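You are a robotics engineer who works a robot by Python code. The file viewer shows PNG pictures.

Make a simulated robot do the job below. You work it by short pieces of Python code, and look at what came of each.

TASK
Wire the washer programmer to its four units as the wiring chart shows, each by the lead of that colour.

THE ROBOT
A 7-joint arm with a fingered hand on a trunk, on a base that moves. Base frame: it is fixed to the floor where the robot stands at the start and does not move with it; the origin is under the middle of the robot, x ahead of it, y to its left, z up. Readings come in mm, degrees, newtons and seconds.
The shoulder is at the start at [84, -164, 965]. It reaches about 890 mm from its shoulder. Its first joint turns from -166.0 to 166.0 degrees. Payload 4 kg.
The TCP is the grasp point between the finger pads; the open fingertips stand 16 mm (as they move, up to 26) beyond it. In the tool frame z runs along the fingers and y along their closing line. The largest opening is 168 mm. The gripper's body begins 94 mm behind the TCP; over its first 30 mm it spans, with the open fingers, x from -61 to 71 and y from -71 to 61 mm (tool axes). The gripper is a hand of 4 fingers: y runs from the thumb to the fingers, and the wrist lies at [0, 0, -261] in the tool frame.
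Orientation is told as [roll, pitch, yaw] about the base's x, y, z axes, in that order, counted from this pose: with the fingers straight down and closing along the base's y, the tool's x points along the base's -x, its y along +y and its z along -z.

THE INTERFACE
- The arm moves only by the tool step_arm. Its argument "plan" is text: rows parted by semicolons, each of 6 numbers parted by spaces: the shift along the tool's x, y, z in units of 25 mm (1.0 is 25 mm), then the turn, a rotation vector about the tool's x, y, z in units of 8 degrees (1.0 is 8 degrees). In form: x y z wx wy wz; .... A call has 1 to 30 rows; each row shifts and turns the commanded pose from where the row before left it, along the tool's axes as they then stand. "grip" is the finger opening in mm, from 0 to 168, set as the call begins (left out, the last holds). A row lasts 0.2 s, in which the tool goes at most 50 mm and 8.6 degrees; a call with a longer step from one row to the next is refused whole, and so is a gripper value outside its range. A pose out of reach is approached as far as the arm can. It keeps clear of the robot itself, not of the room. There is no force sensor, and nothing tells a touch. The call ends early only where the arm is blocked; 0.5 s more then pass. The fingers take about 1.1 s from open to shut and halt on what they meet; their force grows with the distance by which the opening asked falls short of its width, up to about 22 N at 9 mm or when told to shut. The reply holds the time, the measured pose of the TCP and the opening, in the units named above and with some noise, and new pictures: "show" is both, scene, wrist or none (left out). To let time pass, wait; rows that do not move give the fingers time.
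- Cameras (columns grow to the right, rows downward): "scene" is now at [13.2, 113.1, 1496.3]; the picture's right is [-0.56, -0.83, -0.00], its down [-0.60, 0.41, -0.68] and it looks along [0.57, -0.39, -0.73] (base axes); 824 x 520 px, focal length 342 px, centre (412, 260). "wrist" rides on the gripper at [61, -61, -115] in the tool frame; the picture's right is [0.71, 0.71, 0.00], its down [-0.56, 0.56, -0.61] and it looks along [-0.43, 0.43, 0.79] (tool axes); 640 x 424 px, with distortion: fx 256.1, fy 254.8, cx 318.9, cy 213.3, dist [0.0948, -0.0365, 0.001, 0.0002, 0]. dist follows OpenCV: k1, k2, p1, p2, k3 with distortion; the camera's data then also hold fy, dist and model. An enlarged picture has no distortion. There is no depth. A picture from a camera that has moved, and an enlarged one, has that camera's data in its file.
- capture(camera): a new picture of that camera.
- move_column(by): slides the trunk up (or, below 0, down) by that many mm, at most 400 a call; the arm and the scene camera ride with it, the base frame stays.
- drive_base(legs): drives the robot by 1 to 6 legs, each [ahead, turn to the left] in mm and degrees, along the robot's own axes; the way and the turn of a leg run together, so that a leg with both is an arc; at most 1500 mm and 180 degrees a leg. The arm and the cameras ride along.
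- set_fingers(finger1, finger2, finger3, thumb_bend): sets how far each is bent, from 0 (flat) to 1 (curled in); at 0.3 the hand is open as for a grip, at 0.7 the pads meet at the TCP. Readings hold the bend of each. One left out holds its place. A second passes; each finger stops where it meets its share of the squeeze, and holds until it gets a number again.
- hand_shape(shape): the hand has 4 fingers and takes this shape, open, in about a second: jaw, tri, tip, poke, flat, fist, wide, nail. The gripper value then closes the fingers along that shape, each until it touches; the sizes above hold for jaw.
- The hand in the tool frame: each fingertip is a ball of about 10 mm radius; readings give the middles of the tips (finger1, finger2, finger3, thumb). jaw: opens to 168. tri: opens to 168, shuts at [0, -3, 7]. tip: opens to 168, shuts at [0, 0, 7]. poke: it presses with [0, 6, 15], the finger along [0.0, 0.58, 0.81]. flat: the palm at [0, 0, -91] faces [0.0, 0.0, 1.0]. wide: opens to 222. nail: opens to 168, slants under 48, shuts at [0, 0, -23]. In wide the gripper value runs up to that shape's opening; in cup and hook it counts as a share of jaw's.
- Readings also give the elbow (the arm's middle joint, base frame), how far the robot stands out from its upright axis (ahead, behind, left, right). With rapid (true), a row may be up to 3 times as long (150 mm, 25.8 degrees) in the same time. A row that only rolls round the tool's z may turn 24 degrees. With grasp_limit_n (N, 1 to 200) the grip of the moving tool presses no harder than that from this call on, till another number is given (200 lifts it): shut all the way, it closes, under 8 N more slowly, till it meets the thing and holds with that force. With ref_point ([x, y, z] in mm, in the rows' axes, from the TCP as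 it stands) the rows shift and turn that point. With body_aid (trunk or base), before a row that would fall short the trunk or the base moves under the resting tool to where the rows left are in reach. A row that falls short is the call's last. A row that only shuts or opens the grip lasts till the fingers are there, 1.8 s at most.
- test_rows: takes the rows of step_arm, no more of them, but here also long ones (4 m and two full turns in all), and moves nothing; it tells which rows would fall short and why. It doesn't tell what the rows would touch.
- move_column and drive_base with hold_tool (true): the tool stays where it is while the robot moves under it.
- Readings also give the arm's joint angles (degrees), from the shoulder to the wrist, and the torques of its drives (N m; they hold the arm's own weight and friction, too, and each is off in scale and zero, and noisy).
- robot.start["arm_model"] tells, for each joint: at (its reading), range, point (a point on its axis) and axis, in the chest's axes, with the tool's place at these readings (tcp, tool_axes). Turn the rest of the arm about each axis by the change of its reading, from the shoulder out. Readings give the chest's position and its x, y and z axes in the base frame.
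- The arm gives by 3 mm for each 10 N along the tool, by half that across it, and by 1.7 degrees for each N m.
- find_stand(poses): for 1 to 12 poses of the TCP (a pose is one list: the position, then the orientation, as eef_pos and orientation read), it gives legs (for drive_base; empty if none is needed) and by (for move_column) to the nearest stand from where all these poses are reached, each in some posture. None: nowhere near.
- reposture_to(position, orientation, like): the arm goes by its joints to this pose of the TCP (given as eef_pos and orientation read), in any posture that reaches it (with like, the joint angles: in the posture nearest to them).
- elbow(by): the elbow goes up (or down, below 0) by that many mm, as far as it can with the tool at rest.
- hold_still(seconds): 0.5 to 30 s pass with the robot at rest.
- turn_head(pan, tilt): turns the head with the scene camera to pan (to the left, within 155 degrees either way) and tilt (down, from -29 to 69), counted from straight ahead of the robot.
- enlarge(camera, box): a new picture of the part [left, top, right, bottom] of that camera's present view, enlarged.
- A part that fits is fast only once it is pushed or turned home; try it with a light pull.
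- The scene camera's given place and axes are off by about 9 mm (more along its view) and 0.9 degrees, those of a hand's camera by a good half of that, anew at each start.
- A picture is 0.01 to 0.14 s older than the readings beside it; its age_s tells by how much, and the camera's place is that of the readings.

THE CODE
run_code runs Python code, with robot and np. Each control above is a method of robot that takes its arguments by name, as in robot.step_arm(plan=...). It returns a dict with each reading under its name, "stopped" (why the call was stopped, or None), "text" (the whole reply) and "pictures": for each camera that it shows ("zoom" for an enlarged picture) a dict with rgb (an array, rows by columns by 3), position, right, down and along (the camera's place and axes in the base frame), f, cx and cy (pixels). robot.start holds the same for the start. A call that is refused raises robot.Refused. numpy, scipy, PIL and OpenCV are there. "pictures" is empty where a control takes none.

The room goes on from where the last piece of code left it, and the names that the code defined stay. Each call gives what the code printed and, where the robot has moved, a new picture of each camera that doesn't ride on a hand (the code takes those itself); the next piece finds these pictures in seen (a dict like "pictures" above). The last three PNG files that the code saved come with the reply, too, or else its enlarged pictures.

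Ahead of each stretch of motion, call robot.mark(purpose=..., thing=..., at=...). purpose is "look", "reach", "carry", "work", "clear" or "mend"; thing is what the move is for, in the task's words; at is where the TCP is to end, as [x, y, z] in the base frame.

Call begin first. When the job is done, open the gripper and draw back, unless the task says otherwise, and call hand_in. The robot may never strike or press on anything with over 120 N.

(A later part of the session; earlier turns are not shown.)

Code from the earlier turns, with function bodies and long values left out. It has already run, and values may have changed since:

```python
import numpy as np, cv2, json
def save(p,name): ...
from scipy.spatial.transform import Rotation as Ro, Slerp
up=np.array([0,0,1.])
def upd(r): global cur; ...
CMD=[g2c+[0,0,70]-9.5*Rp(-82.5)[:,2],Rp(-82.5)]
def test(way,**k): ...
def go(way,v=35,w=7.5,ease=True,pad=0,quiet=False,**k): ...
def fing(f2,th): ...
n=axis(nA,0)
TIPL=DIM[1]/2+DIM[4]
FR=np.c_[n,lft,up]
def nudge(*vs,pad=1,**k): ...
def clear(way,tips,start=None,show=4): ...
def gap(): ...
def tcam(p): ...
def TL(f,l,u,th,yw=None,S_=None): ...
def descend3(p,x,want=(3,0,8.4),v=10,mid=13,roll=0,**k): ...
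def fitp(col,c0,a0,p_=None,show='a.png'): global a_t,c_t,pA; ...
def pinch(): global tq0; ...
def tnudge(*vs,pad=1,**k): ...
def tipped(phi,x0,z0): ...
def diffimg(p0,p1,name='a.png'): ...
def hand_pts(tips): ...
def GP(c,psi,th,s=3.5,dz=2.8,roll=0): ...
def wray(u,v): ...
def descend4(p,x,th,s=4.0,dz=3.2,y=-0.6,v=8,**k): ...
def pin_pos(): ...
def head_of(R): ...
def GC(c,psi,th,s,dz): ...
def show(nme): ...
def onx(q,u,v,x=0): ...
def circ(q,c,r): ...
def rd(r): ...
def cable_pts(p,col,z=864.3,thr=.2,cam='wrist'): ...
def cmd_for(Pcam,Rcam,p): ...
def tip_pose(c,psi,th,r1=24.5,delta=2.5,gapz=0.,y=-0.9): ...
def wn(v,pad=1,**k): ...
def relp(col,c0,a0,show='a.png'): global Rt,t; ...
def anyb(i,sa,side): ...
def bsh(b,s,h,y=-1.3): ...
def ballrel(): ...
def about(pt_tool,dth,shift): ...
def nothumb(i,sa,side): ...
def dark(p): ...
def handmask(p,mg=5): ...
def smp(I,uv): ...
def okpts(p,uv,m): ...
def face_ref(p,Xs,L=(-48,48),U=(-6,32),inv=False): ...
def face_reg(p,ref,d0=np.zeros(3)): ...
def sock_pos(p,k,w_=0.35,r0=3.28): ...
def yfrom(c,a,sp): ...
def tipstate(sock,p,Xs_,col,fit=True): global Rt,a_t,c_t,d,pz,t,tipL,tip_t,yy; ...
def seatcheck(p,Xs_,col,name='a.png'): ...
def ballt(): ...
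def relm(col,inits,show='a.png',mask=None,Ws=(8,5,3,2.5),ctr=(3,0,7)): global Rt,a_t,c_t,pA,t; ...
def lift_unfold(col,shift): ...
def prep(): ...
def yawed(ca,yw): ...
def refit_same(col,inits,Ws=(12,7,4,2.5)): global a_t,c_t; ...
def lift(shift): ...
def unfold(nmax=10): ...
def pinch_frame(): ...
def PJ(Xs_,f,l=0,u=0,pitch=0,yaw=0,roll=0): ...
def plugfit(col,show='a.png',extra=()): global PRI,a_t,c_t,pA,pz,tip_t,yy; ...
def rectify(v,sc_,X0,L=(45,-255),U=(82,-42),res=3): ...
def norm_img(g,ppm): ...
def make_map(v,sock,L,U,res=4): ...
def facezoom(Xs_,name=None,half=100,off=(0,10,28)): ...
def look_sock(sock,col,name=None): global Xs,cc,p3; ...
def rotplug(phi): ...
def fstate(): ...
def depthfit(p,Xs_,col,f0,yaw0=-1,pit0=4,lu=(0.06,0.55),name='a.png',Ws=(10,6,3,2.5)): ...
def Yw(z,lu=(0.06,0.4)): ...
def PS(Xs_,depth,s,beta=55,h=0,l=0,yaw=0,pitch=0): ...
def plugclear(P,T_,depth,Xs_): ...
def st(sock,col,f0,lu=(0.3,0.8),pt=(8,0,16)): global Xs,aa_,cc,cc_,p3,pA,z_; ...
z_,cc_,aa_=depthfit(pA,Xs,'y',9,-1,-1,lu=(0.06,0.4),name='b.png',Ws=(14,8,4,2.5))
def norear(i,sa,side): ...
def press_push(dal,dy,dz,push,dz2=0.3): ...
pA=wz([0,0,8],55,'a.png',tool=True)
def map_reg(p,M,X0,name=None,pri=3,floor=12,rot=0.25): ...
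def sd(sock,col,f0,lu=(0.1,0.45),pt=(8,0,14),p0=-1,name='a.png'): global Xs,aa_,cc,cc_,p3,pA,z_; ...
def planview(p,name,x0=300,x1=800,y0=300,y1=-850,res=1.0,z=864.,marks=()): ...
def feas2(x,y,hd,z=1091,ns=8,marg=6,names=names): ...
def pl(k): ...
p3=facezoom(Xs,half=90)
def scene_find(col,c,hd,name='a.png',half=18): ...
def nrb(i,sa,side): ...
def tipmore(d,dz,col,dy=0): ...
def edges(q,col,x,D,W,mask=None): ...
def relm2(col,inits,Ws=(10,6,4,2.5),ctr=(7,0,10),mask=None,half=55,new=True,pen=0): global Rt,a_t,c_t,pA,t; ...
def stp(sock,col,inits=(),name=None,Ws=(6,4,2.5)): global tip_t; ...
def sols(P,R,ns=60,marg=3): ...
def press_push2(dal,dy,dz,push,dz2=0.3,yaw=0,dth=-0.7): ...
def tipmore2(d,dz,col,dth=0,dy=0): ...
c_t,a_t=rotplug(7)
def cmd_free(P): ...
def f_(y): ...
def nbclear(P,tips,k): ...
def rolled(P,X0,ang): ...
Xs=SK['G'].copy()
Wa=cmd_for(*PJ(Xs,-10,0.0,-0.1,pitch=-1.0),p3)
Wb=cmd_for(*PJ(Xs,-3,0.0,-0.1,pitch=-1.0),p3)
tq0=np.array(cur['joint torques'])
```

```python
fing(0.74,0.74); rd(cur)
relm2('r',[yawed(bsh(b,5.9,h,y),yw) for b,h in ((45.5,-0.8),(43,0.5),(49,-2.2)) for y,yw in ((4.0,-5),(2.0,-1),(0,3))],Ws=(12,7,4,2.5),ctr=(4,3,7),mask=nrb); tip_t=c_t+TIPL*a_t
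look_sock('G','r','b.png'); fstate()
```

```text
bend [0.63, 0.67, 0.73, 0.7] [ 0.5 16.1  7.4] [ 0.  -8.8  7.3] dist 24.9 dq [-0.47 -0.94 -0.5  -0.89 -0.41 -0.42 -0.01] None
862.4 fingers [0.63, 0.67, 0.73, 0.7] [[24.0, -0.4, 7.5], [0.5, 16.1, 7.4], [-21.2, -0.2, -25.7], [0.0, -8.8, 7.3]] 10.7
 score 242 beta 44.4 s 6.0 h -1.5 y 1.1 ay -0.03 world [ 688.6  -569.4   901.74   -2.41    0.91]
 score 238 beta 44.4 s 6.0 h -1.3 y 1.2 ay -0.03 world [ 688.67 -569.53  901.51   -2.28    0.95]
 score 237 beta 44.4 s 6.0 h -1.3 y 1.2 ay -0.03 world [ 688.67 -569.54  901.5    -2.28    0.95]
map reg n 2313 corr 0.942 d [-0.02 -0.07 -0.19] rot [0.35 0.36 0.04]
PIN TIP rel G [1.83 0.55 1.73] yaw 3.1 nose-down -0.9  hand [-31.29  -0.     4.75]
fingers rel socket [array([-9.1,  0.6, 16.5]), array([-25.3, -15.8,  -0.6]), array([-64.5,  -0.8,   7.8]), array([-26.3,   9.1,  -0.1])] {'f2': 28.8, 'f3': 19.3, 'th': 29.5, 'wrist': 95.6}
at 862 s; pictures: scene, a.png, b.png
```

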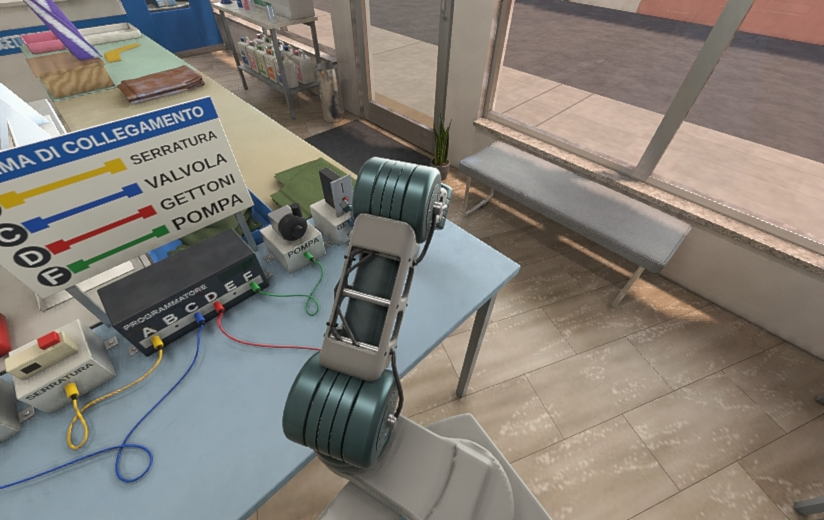

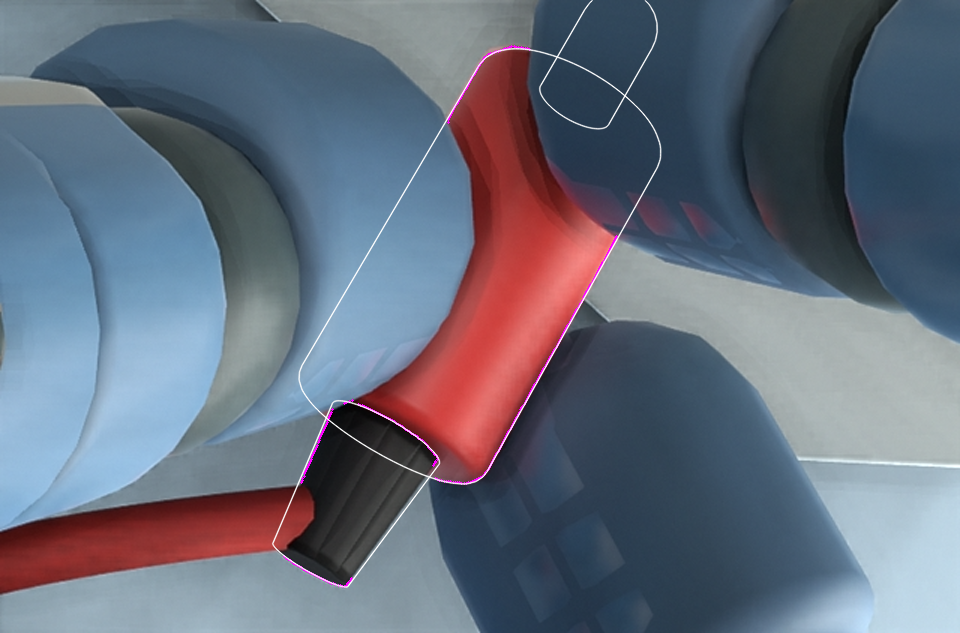

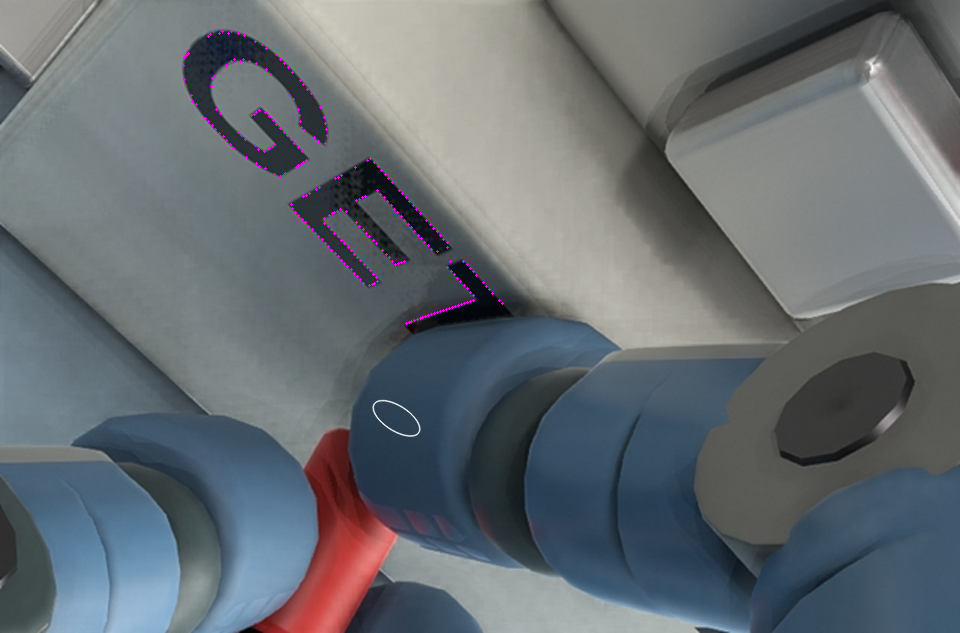

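```python
sd('G','r',1.9,lu=(0.1,0.3),pt=(4,3,7),p0=0)
b_=np.arctan2(aa_[2],aa_[0]); dd=cc_-[0,0,7]; print('beta %.1f s %.1f h %.1f'%(np.degrees(b_),dd[0]*np.cos(b_)+dd[2]*np.sin(b_),-dd[0]*np.sin(b_)+dd[2]*np.cos(b_)))
```

```text
map reg n 2313 corr 0.942 d [ 0.    0.01 -0.  ] rot [0.36 0.36 0.05]
fingers rel socket [array([-9.1,  0.6, 16.5]), array([-25.3, -15.8,  -0.6]), array([-64.5,  -0.8,   7.8]), array([-26.3,   9.1,  -0.1])] {'f2': 28.8, 'f3': 19.3, 'th': 29.5, 'wrist': 95.6}
score 207 depth 2.13 yaw 3.3 nose-down -0.8 [0.  0.4] in tool [ 4.81  1.62 11.  ] [ 0.71 -0.03  0.7 ] hand [-31.29  -0.01   4.75]
dq [-0.47 -0.94 -0.5  -0.89 -0.41 -0.42 -0.01] err [-1.4  -1.39 -3.66]
beta 44.5 s 6.2 h -0.5
at 862 s; pictures: a.png
```

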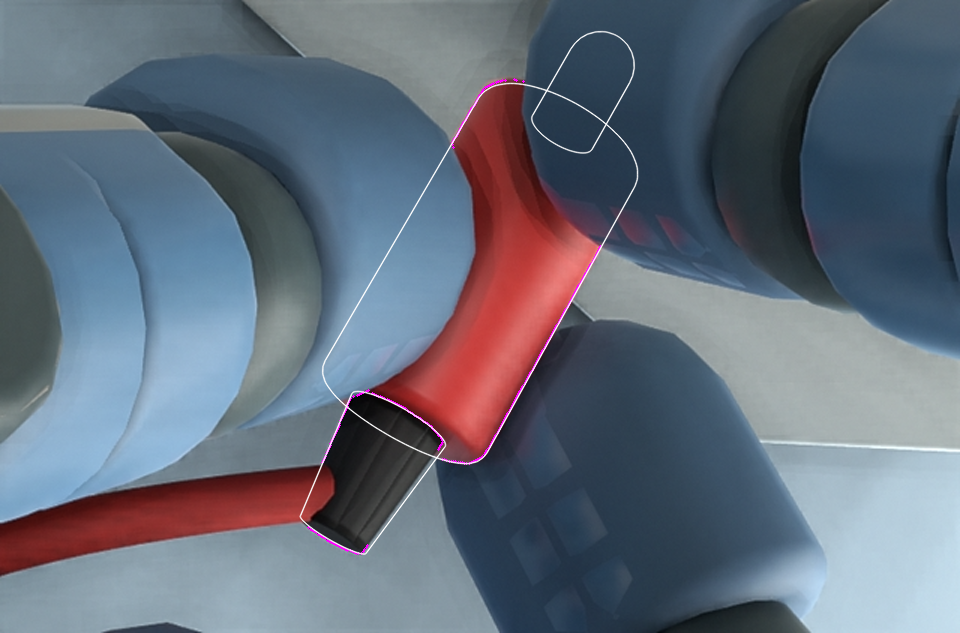

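```python
W_=about([0.2,0,7.2],7.3,FR@np.array([1.3,1.5,0.0]))
r=go([W_],v=1.8,w=2.6,pad=1,quiet=True); rd(r); print(gap(),'dq',np.array(r['joint torques'])-tq0, 'err',FR.T@(np.array(r['eef_pos'])-CMD[0]))
def sdd(f0,p0=0):
    sd('G','r',f0,lu=(0.1,0.45),pt=(4,3,7),p0=p0)
    b_=np.arctan2(aa_[2],aa_[0]); dd=cc_-[0,0,7]; print('beta %.1f s %.1f h %.1f'%(np.degrees(b_),dd[0]*np.cos(b_)+dd[2]*np.sin(b_),-dd[0]*np.sin(b_)+dd[2]*np.cos(b_)))
sdd(2.5)
```

```text
863.9 fingers [0.63, 0.64, 0.73, 0.75] [[24.0, -0.4, 7.5], [-0.7, 19.9, 9.4], [-21.2, -0.2, -25.7], [0.3, -2.9, 3.2]] 9.9
23.64910146284632 dq [-1.91 -0.96 -0.99 -0.15 -1.41 -0.3  -0.07] err [-1.74 -1.55 -3.25]
map reg n 2273 corr 0.963 d [2.12 0.03 1.25] rot [0.26 0.2  0.17]
fingers rel socket [array([-9.1,  0.7, 16.9]), array([-22.1, -19.4,  -4.3]), array([-63. ,  -0.8,   1.6]), array([-27.1,   3.1,   0.9])] {'f2': 28.5, 'f3': 14.9, 'th': 29.2, 'wrist': 83.3}
score 37 depth -10.10 yaw -19.2 nose-down 41.3 [-0.01  0.  ] in tool [12.31 -5.76 -4.43] [-0.08  0.29  0.95] hand [-29.75   0.04   2.53]
dq [-1.91 -0.96 -0.99 -0.15 -1.41 -0.3  -0.07] err [-1.74 -1.55 -3.25]
beta 95.1 s -12.5 h -11.2
at 864 s; pictures: scene, a.png
```

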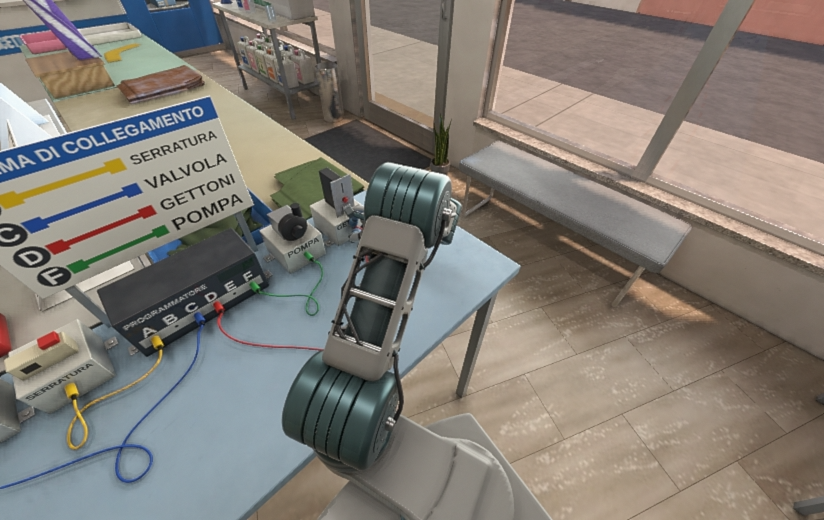

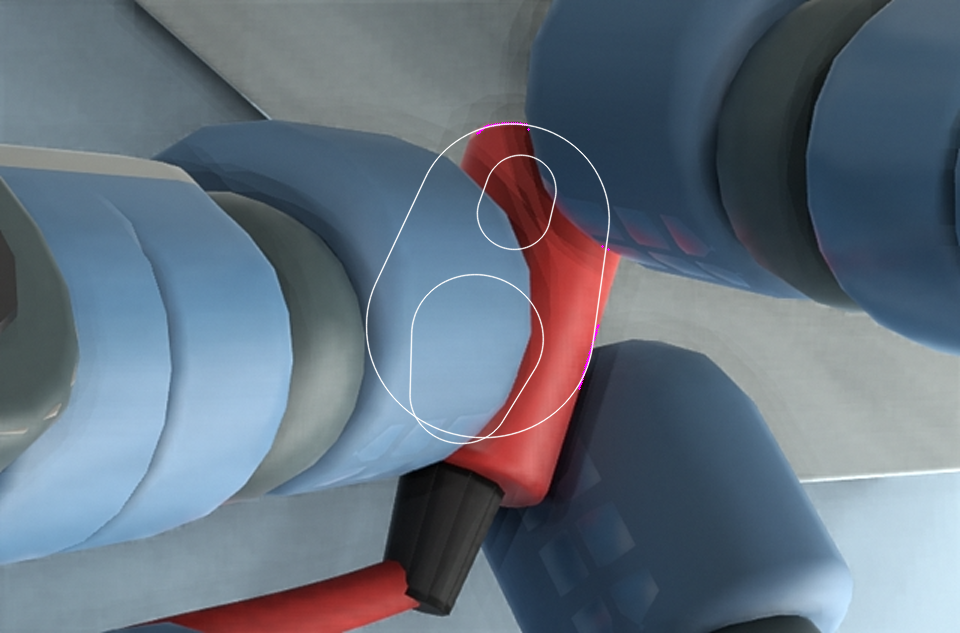

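```python
relm2('r',[yawed(bsh(b,5.5,h,y),yw) for b,h in ((52,-0.5),(47,1.5),(43,3)) for y,yw in ((6.5,-13),(5,-10),(8,-16))],Ws=(14,8,4,2.5),ctr=(4,5,7),mask=nrb); tip_t=c_t+TIPL*a_t
tipstate('G',p3,Xs,'r',fit=False); save(pA,'b.png')
try:
    z,c,a=depthfit(pA,Xs,'r',2.2,13,-4,lu=(0.1,0.45),Ws=(14,8,4,2.5),name='c.png'); print(z,c,a)
except Exception as e: print(e)
```

```text
score 255 beta 50.3 s 4.3 h -2.0 y 4.8 ay -0.19 world [ 690.9  -573.27  901.81    7.41    2.12]
 score 255 beta 50.3 s 4.3 h -2.0 y 4.8 ay -0.19 world [ 690.9  -573.27  901.81    7.41    2.12]
 score 255 beta 50.3 s 4.3 h -2.0 y 4.8 ay -0.19 world [ 690.9  -573.27  901.81    7.41    2.12]
PIN TIP rel G [1.83 0.64 1.02] yaw 13.0 nose-down -2.1  hand [-29.75   0.04   2.53]
depth 1.90 yaw 13.0 nose-down -2.2 [0.46 0.51] sd [0.02 0.04 0.07] n 287 rms 0.3833669776934655
[ 1.9  12.95 -2.24  0.46  0.51] [4.22 4.84 9.2 ] [ 0.63 -0.19  0.75]
at 864 s; pictures: a.png, b.png, c.png
```

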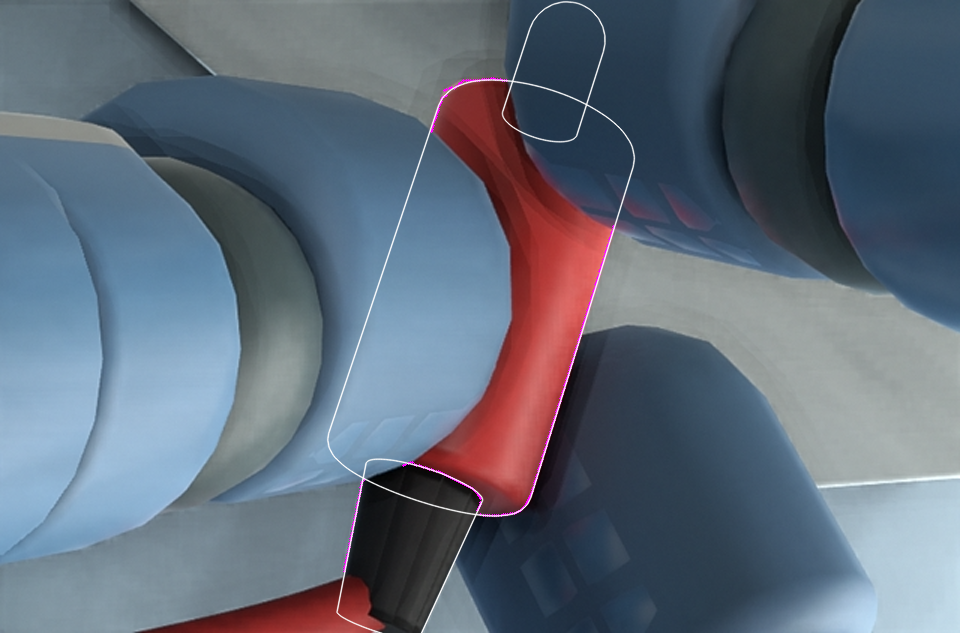

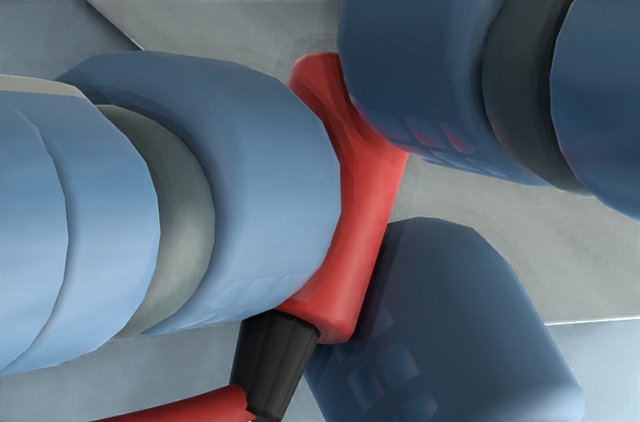

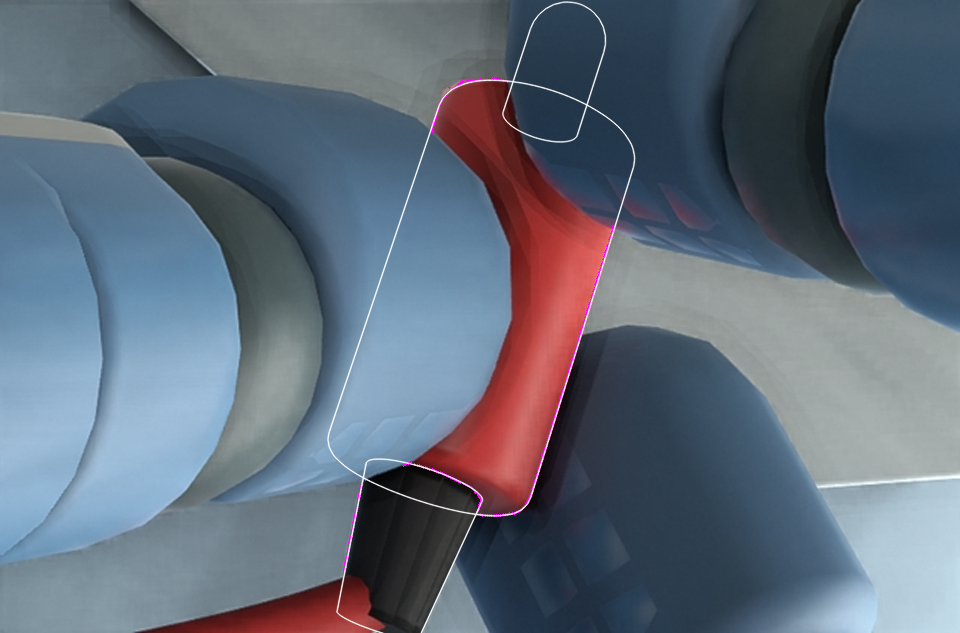

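```python
print(cur['clock'])
r=nudge([0.3,2.0,0.3],[0.2,2.1,0.3],[0.3,2.0,0.2],pad=1); rd(r); print(gap())
relm2('r',[yawed(bsh(b,4.3,h,y),yw) for b,h in ((52,-1.5),(48,0.5),(55,-3)) for y,yw in ((5.5,-1),(5,-5),(6.5,1))],Ws=(14,8,4,2.5),ctr=(4,5,7),mask=nrb); tip_t=c_t+TIPL*a_t
look_sock('G','r','b.png'); fstate()
```

```text
863.9
t 865.0 None err [-1.12 -5.8  -4.05] tips [-0.2, 21.7, 8.3] [-0.8, -1.9, 1.2] dq [-4.14 -2.41 -1.18  0.92 -2.08  0.13 -0.1 ]
865.0 fingers [0.63, 0.64, 0.73, 0.75] [[24.0, -0.4, 7.5], [-0.2, 21.7, 8.3], [-20.0, -0.7, -27.1], [-0.8, -1.9, 1.2]] 9.9
24.652180430947684
 score 250 beta 52.9 s 3.6 h -2.0 y 6.4 ay -0.13 world [ 690.63 -572.11  901.27    3.52   -0.43]
 score 250 beta 52.9 s 3.6 h -2.0 y 6.4 ay -0.13 world [ 690.63 -572.11  901.27    3.52   -0.43]
 score 250 beta 52.9 s 3.6 h -2.0 y 6.4 ay -0.13 world [ 690.63 -572.11  901.27    3.52   -0.44]
map reg n 2092 corr 0.967 d [-0.25 -0.41 -1.27] rot [0.06 0.12 0.  ]
PIN TIP rel G [2.01 0.7  0.75] yaw 9.1 nose-down 0.4  hand [-29.28   3.27   3.42]
fingers rel socket [array([-8.7,  3.9, 17.8]), array([-22.2, -18.1,  -2.3]), array([-63. ,   3. ,   4.2]), array([-28.9,   5.2,   2.1])] {'f2': 28.1, 'f3': 14.5, 'th': 28.7, 'wrist': 82.7}
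at 865 s; pictures: scene, a.png, b.png
```

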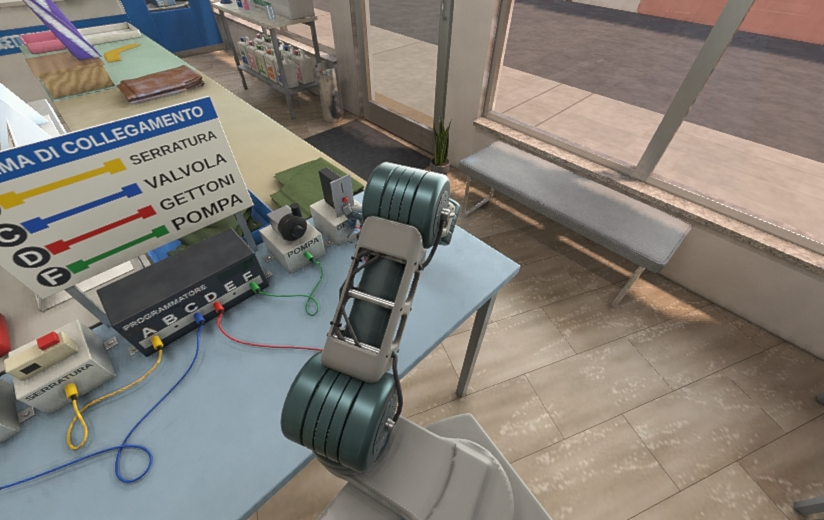

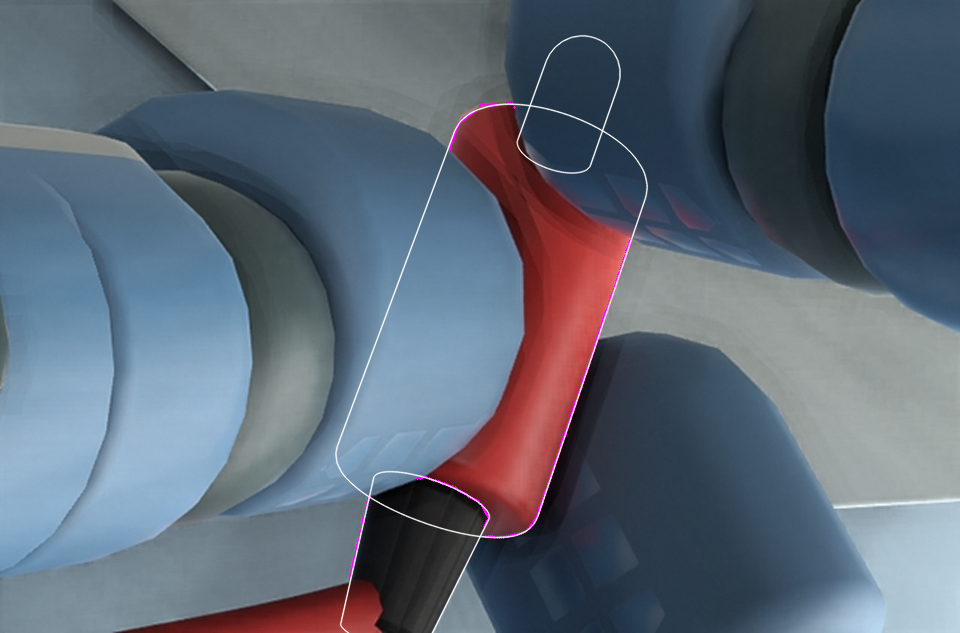

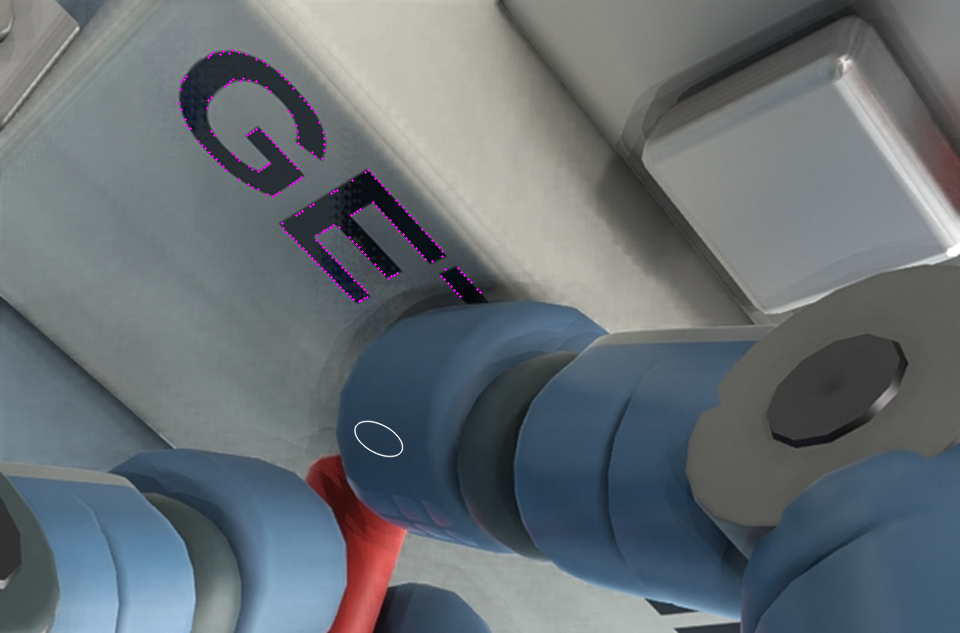

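```python
Cprev=CMD[0]-FR@np.array([0.8,6.1,0.8]); tipc=Cprev+FR@(np.array([1.9,0.5,0.5])-np.array([-29.75,0.04,2.53]))
Rz=Ro.from_euler('z',-12,degrees=True).as_matrix()
W_=(tipc+Rz@(Cprev-tipc)+FR@[0.5,0,0.7],Rz@CMD[1]); print(FR.T@(W_[0]-CMD[0]))
clear([W_],(24,21,-1,9)); test([W_,(W_[0]+8*n,W_[1])],v=3,w=3)
r=go([W_],v=1.8,w=3.0,pad=1,quiet=True); rd(r); print(gap(),'dq',np.array(r['joint torques'])-tq0, 'err',FR.T@(np.array(r['eef_pos'])-CMD[0]))
relm2('r',[yawed(bsh(b,3.6,h,y),yw) for b,h in ((52,-2),(48,0),(55,-3)) for y,yw in ((5.5,-11),(6,-7),(5,-15))],Ws=(14,8,4,2.5),ctr=(4,5,7),mask=nrb); tip_t=c_t+TIPL*a_t
look_sock('G','r','b.png'); fstate()
```

```text
[ 0.3   0.49 -0.1 ]
clear: [(-2.0, 'G', 'f1tip', 0.33), (3.7, 'G', 'f1', 0.5), (17.1, 'coin', 'f1tip', 0.5), (18.6, 'coin', 'f1', 0.33)]
8 rows: every row is in reach
fingertips at the last pose, as now bent (base frame): [[711.0, -566.0, 919.0], [692.0, -583.0, 898.0], [659.0, -551.0, 905.0], [693.0, -558.0, 903.0]]
866.7 fingers [0.63, 0.66, 0.73, 0.71] [[23.9, -0.2, 6.1], [-0.2, 16.0, 7.0], [-21.2, -0.6, -26.3], [0.3, -7.7, 6.0]] 9.7
23.72635665246563 dq [-1.   -1.33  0.16 -0.38 -0.71 -0.32  0.01] err [-1.77 -1.6  -3.15]
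 score 34 beta 52.6 s 5.5 h -2.3 y 4.9 ay -0.30 world [ 692.05 -568.02  903.62    1.81    0.39]
 score 8 beta 37.6 s 4.1 h -2.2 y 3.9 ay -0.26 world [ 690.25 -566.55  904.56    0.     14.8 ]
 score 8 beta 51.9 s 3.1 h -3.7 y 5.5 ay -0.22 world [ 689.5  -568.02  905.     -2.72    0.97]
map reg n 2104 corr 0.935 d [-0.26  0.43  1.05] rot [0.41 0.16 0.1 ]
PIN TIP rel G [3.38 3.83 2.37] yaw 7.4 nose-down -0.4  hand [-28.77   7.64   4.33]
fingers rel socket [array([-9.7,  4.1, 19.6]), array([-26.1,  -8.9,  -0.6]), array([-61.9,  14. ,   3.5]), array([-22.6,  14.5,   1.1])] {'f2': 30.0, 'f3': 16.1, 'th': 30.8, 'wrist': 84.3}
at 867 s; pictures: scene, a.png, b.png
```

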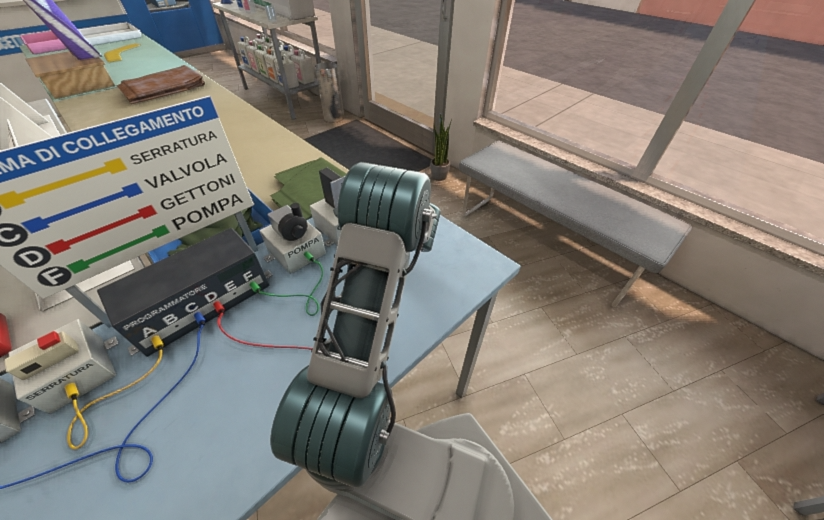

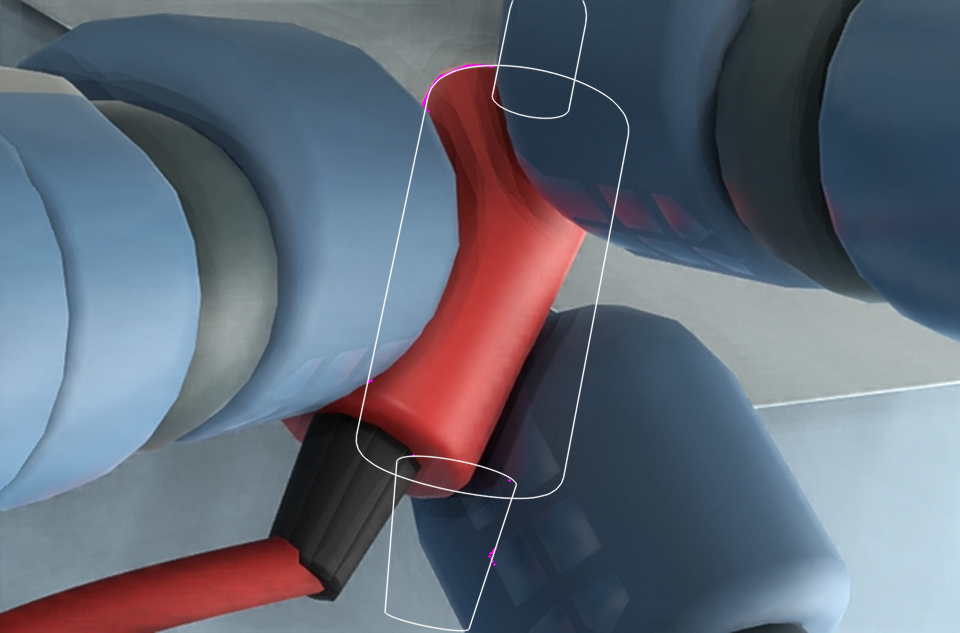

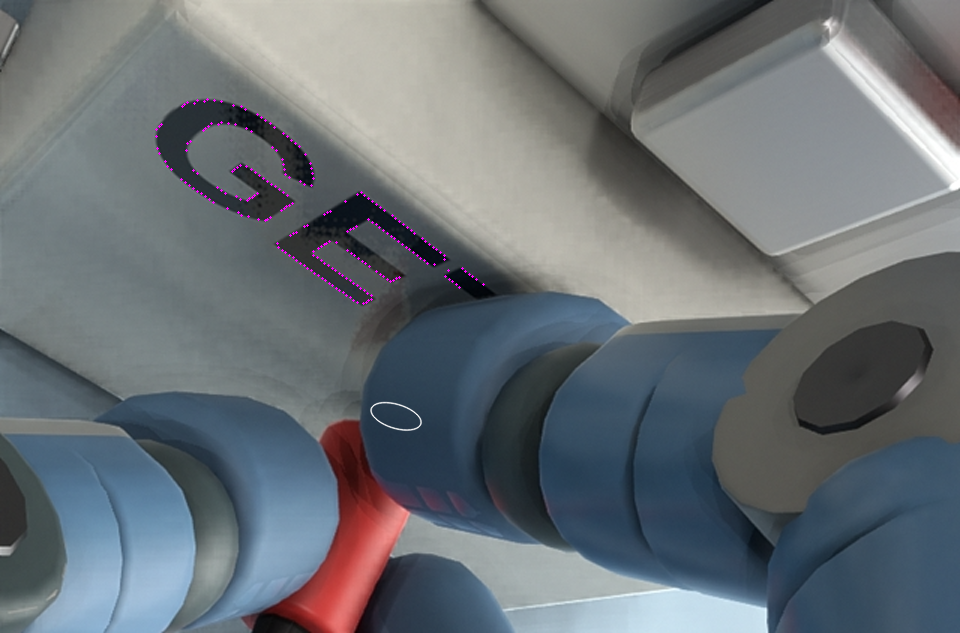

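```python
relm2('r',[yawed(bsh(b,3.6,h,y),yw) for b,h in ((52,-2),(48,0),(55,-3)) for y,yw in ((2,-3),(1,0),(3,-5))],Ws=(14,8,4,2.5),ctr=(4,3,7),mask=nrb); tip_t=c_t+TIPL*a_t
tipstate('G',p3,Xs,'r',fit=False)
try:
    z,c,a=depthfit(pA,Xs,'r',2.2,-9,0,lu=(0.3,0.5),Ws=(14,8,4,2.5),name='c.png'); print(z,c,a)
except Exception as e: print(e)
```

```text
score 271 beta 53.1 s 4.0 h -1.3 y 2.3 ay -0.01 world [ 691.31 -565.06  902.61  -14.66   -0.58]
 score 270 beta 53.1 s 4.0 h -1.2 y 2.3 ay -0.01 world [ 691.32 -565.06  902.6   -14.66   -0.58]
 score 270 beta 53.1 s 4.0 h -1.2 y 2.3 ay -0.01 world [ 691.32 -565.06  902.6   -14.66   -0.58]
PIN TIP rel G [2.26 0.34 0.99] yaw -9.1 nose-down 0.6  hand [-28.77   7.64   4.33]
depth 2.29 yaw -9.1 nose-down 0.5 [0.01 0.49] sd [0.01 0.03 0.06] n 334 rms 0.4786607235171901
[ 2.29 -9.09  0.45  0.01  0.49] [3.41 2.31 9.52] [ 0.6  -0.01  0.8 ]
at 867 s; pictures: a.png, c.png
```

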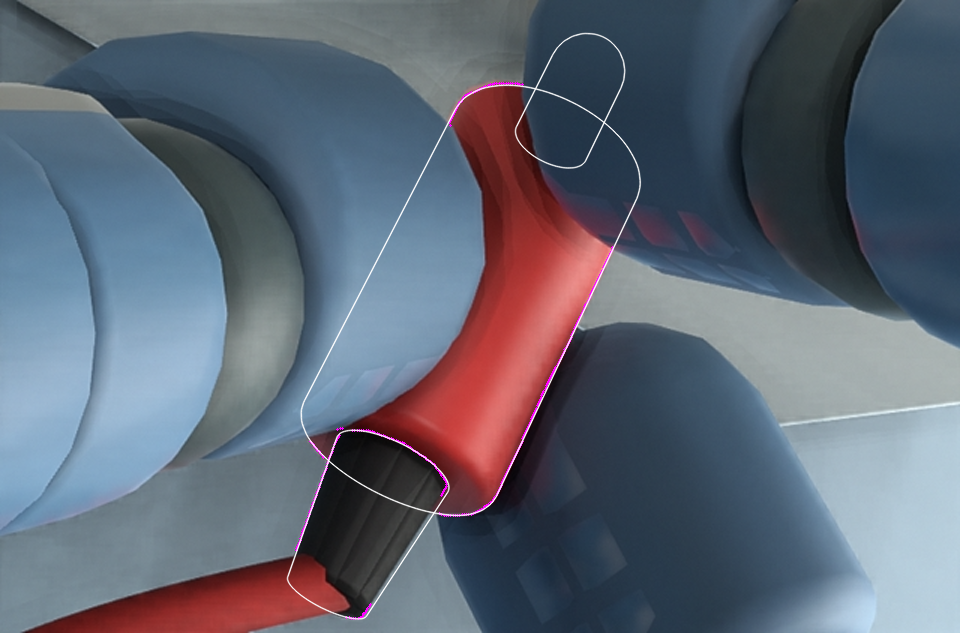

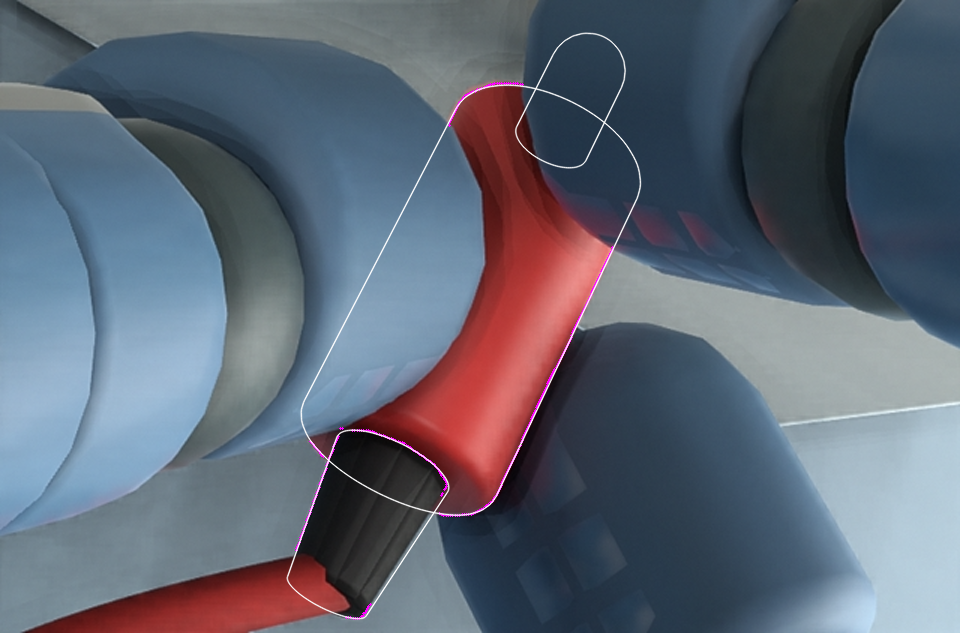

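```python
r=upd(robot.set_fingers(finger1=0.651)); rd(r)
tipc=CMD[0]+FR@(np.array([2.3,0.1,0.5])-np.array([-28.77,7.64,4.33]))
Rz=Ro.from_euler('z',5.5,degrees=True).as_matrix()
W_=(tipc+Rz@(CMD[0]-tipc)+FR@[1.2,-0.9,0.0],Rz@CMD[1]); print(FR.T@(W_[0]-CMD[0]))
r=go([W_],v=1.6,w=2.2,pad=1,quiet=True); rd(r); print(gap(),'dq',np.array(r['joint torques'])-tq0, 'err',FR.T@(np.array(r['eef_pos'])-CMD[0]))
def relG(s0,name='b.png'):
    global tip_t
    relm2('r',[yawed(bsh(b,s0,h,y),yw) for b,h in ((53,-1.3),(49,0.5)) for y,yw in ((2.3,-1),(3,-5),(4.8,-11),(4,-7))],Ws=(14,8,4,2.5),ctr=(4,3,7),mask=nrb); tip_t=c_t+TIPL*a_t
    look_sock('G','r',name); fstate()
relG(3.6)
```

```text
867.8 fingers [0.65, 0.63, 0.73, 0.75] [[20.3, -0.2, 6.2], [0.0, 21.7, 9.1], [-21.3, 0.4, -26.9], [0.4, -1.1, 2.8]] 5.6
[ 0.62 -3.91  0.  ]
869.0 fingers [0.65, 0.63, 0.73, 0.75] [[20.3, -0.2, 6.2], [0.0, 21.7, 9.1], [-21.3, 0.4, -26.9], [0.4, -1.1, 2.8]] 5.5
23.657768280207666 dq [ 0.88  1.05 -1.54 -1.91 -0.39 -1.24  0.  ] err [-1.44 -1.21 -4.55]
 score 52 beta 42.0 s 3.1 h -3.7 y 2.7 ay -0.38 world [ 689.75 -567.93  904.49   12.21   10.23]
 score 1 beta 49.1 s 3.6 h 1.2 y 1.2 ay -0.02 world [ 691.3  -566.52  899.41   -9.      3.36]
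map reg n 2183 corr 0.951 d [-0.23 -0.67  0.08] rot [0.02 0.08 0.17]
PIN TIP rel G [0.1  8.19 6.97] yaw 17.8 nose-down -10.2  hand [-28.42   4.8    3.2 ]
fingers rel socket [array([-11.2,   3.3,  15.5]), array([-22.9, -17.2,  -3. ]), array([-62.7,   7.1,   2.7]), array([-25.9,   5.7,   1.8])] {'f2': 29.0, 'f3': 15.2, 'th': 29.7, 'wrist': 83.4}
at 869 s; pictures: scene, a.png, b.png
```

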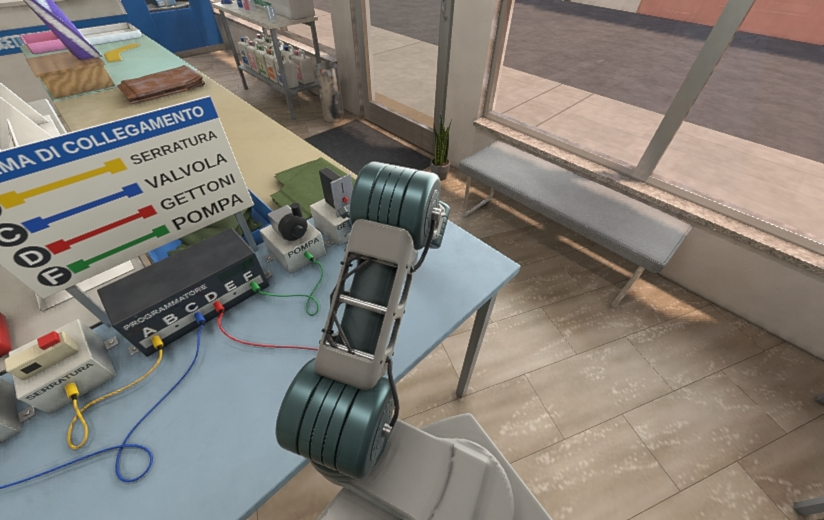

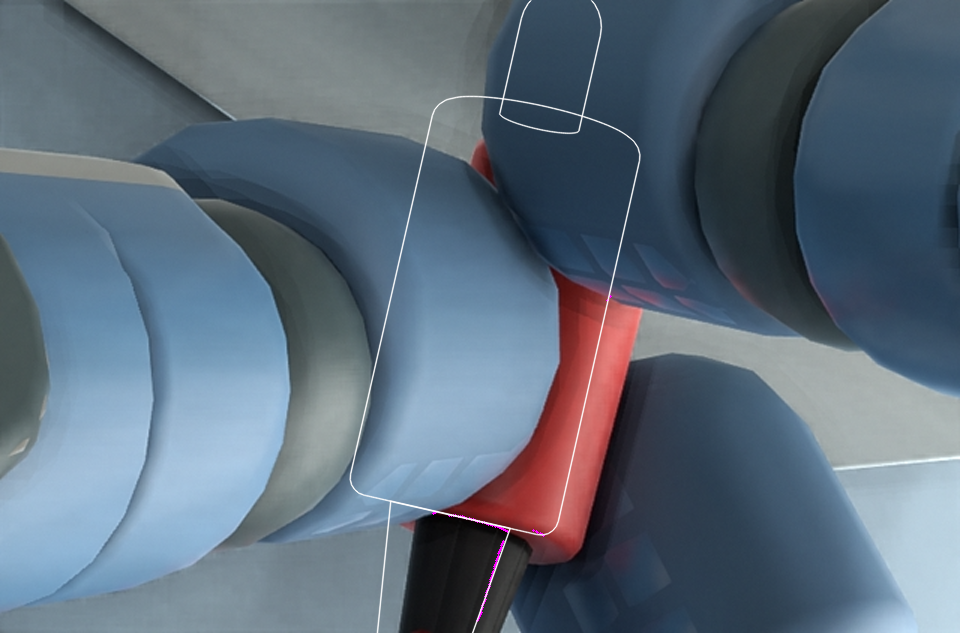

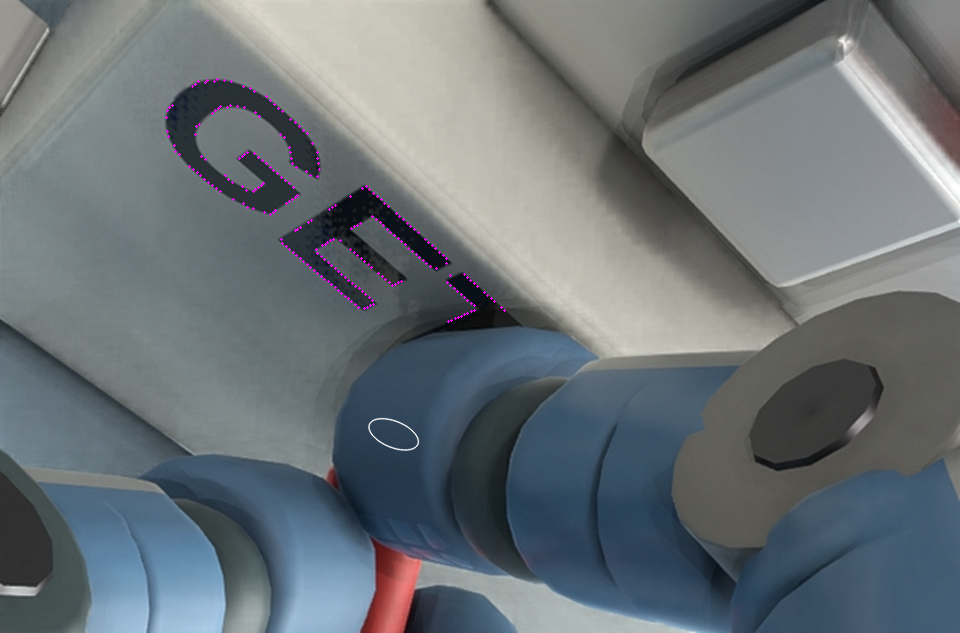

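```python
relm2('r',[yawed(bsh(b,s,h,y),yw) for b,h in ((52,-1.5),(48,0.5)) for s in (3.4,2) for y,yw in ((7,-11),(6,-8),(8,-13))],Ws=(14,8,4,2.5),ctr=(0,5,4),half=62,mask=nrb); tip_t=c_t+TIPL*a_t
tipstate('G',p3,Xs,'r',fit=False)
try:
    z,c,a=depthfit(pA,Xs,'r',2.4,7,-1,lu=(0.3,0.5),Ws=(14,8,4,2.5),name='c.png'); print(z,c,a)
except Exception as e: print(e)
```

```text
score 243 beta 51.8 s 3.2 h -2.1 y 7.0 ay -0.23 world [ 689.8  -572.29  902.33    3.04    0.91]
 score 243 beta 51.8 s 3.2 h -2.1 y 7.0 ay -0.23 world [ 689.8  -572.29  902.33    3.04    0.91]
 score 243 beta 51.8 s 3.2 h -2.1 y 7.0 ay -0.23 world [ 689.8  -572.29  902.33    3.04    0.91]
PIN TIP rel G [1.71 0.5  1.21] yaw 8.6 nose-down -0.9  hand [-28.42   4.8    3.2 ]
depth 1.81 yaw 8.5 nose-down -0.9 [0.   0.43] sd [0.02 0.05 0.08] n 261 rms 0.31070650139525563
[ 1.81  8.53 -0.88  0.    0.43] [3.47 7.2  8.46] [ 0.6  -0.23  0.77]
at 869 s; pictures: a.png, c.png
```

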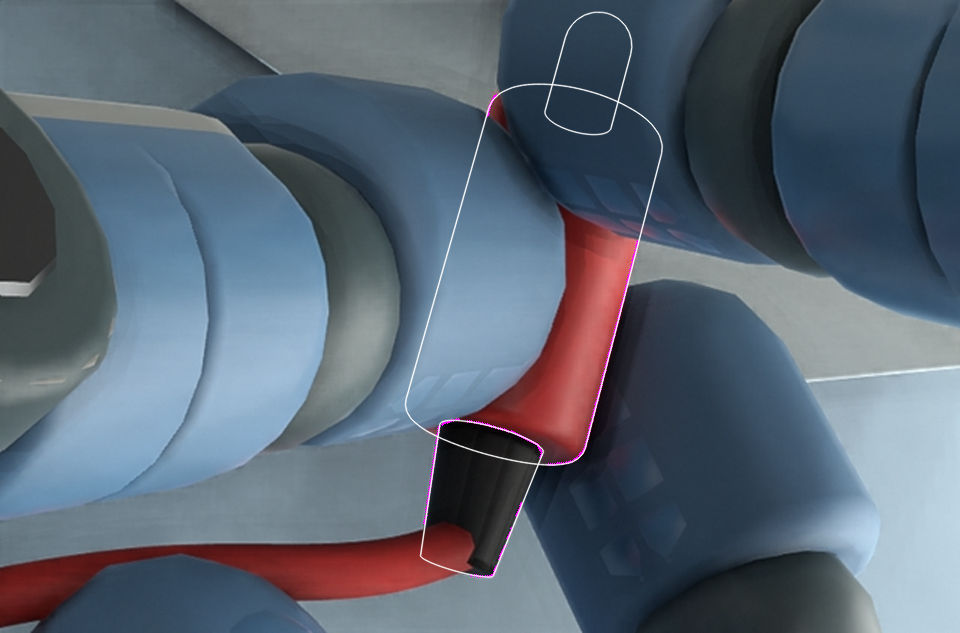

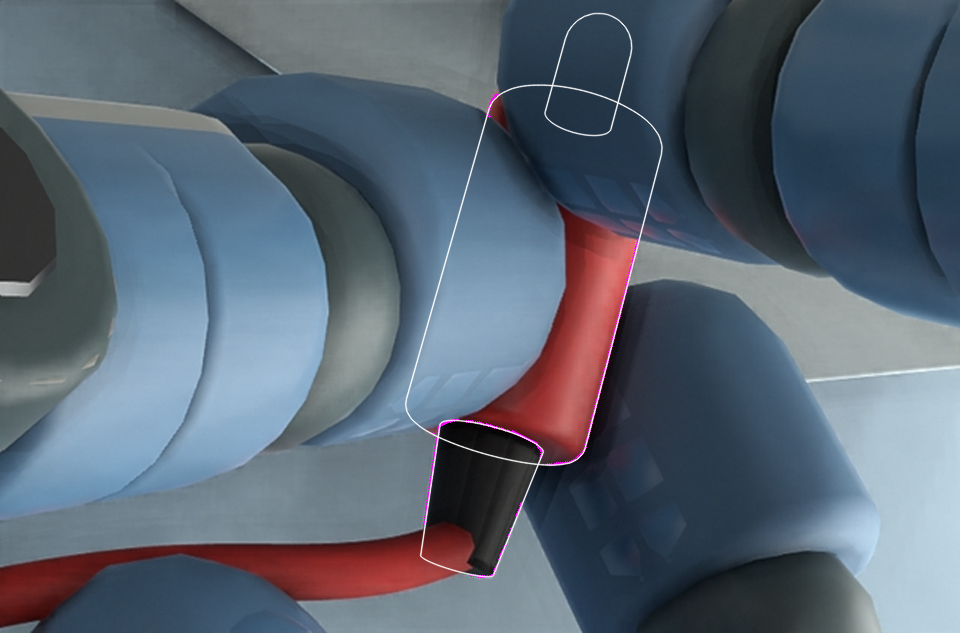

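```python
tipc=CMD[0]+FR@(np.array([1.8,0.1,0.5])-np.array([-28.42,4.8,3.2]))
Rz=Ro.from_euler('z',-5.0,degrees=True).as_matrix()
W_=(tipc+Rz@(CMD[0]-tipc)+FR@[3.4,0.0,0.6],Rz@CMD[1]); print(FR.T@(W_[0]-CMD[0]))
r=go([W_],v=2.0,w=2.2,pad=1,quiet=True,ease=False); rd(r); print(gap(),'dq',np.array(r['joint torques'])-tq0, 'err',FR.T@(np.array(r['eef_pos'])-CMD[0]))
def relG(s0,name='b.png'):
    global tip_t
    yc=(cur['fingertips'][1][1]+cur['fingertips'][3][1])/2; y0=2.3+(yc-4.2)*0.77; yw0=-(yc-4.2)*2.0
    relm2('r',[yawed(bsh(b,s,h,y0+dy),yw0+dw) for b,h in ((52,-1.5),(48,0.5)) for s in (s0,s0-1.5) for dy,dw in ((0,0),(0,5),(-1,0))],Ws=(14,8,4,2.5),ctr=(0,4,4),half=62,mask=nrb); tip_t=c_t+TIPL*a_t
    look_sock('G','r',name); fstate()
relG(3.0)
```

```text
[3.92 2.62 0.6 ]
869.8 fingers [0.65, 0.63, 0.73, 0.75] [[20.3, -0.2, 6.2], [-0.2, 22.9, 9.1], [-21.3, 0.4, -26.9], [0.4, -1.1, 2.8]] 5.3
24.820354550247668 dq [ 0.48  0.24 -1.95 -2.36 -0.27 -1.77  0.07] err [-3.92 -2.18 -3.85]
 score 245 beta 53.7 s 2.9 h -2.3 y 7.2 ay -0.24 world [ 690.94 -570.04  901.51   -1.37   -1.2 ]
 score 245 beta 53.7 s 2.9 h -2.3 y 7.2 ay -0.24 world [ 690.94 -570.04  901.52   -1.37   -1.19]
 score 245 beta 53.7 s 2.9 h -2.3 y 7.2 ay -0.24 world [ 690.94 -570.04  901.52   -1.37   -1.19]
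map reg n 2068 corr 0.948 d [-0.19  0.78 -1.37] rot [ 0.62  0.2  -0.21]
PIN TIP rel G [3.   0.37 0.94] yaw 4.2 nose-down 1.2  hand [-26.37   7.14   3.73]
fingers rel socket [array([-9.3,  4.1, 15.9]), array([-23.2, -16.4,  -2.8]), array([-60.3,  12.4,   3.5]), array([-23.8,   7.9,   2.4])] {'f2': 28.1, 'f3': 14.8, 'th': 28.9, 'wrist': 83.3}
at 870 s; pictures: scene, a.png, b.png
```

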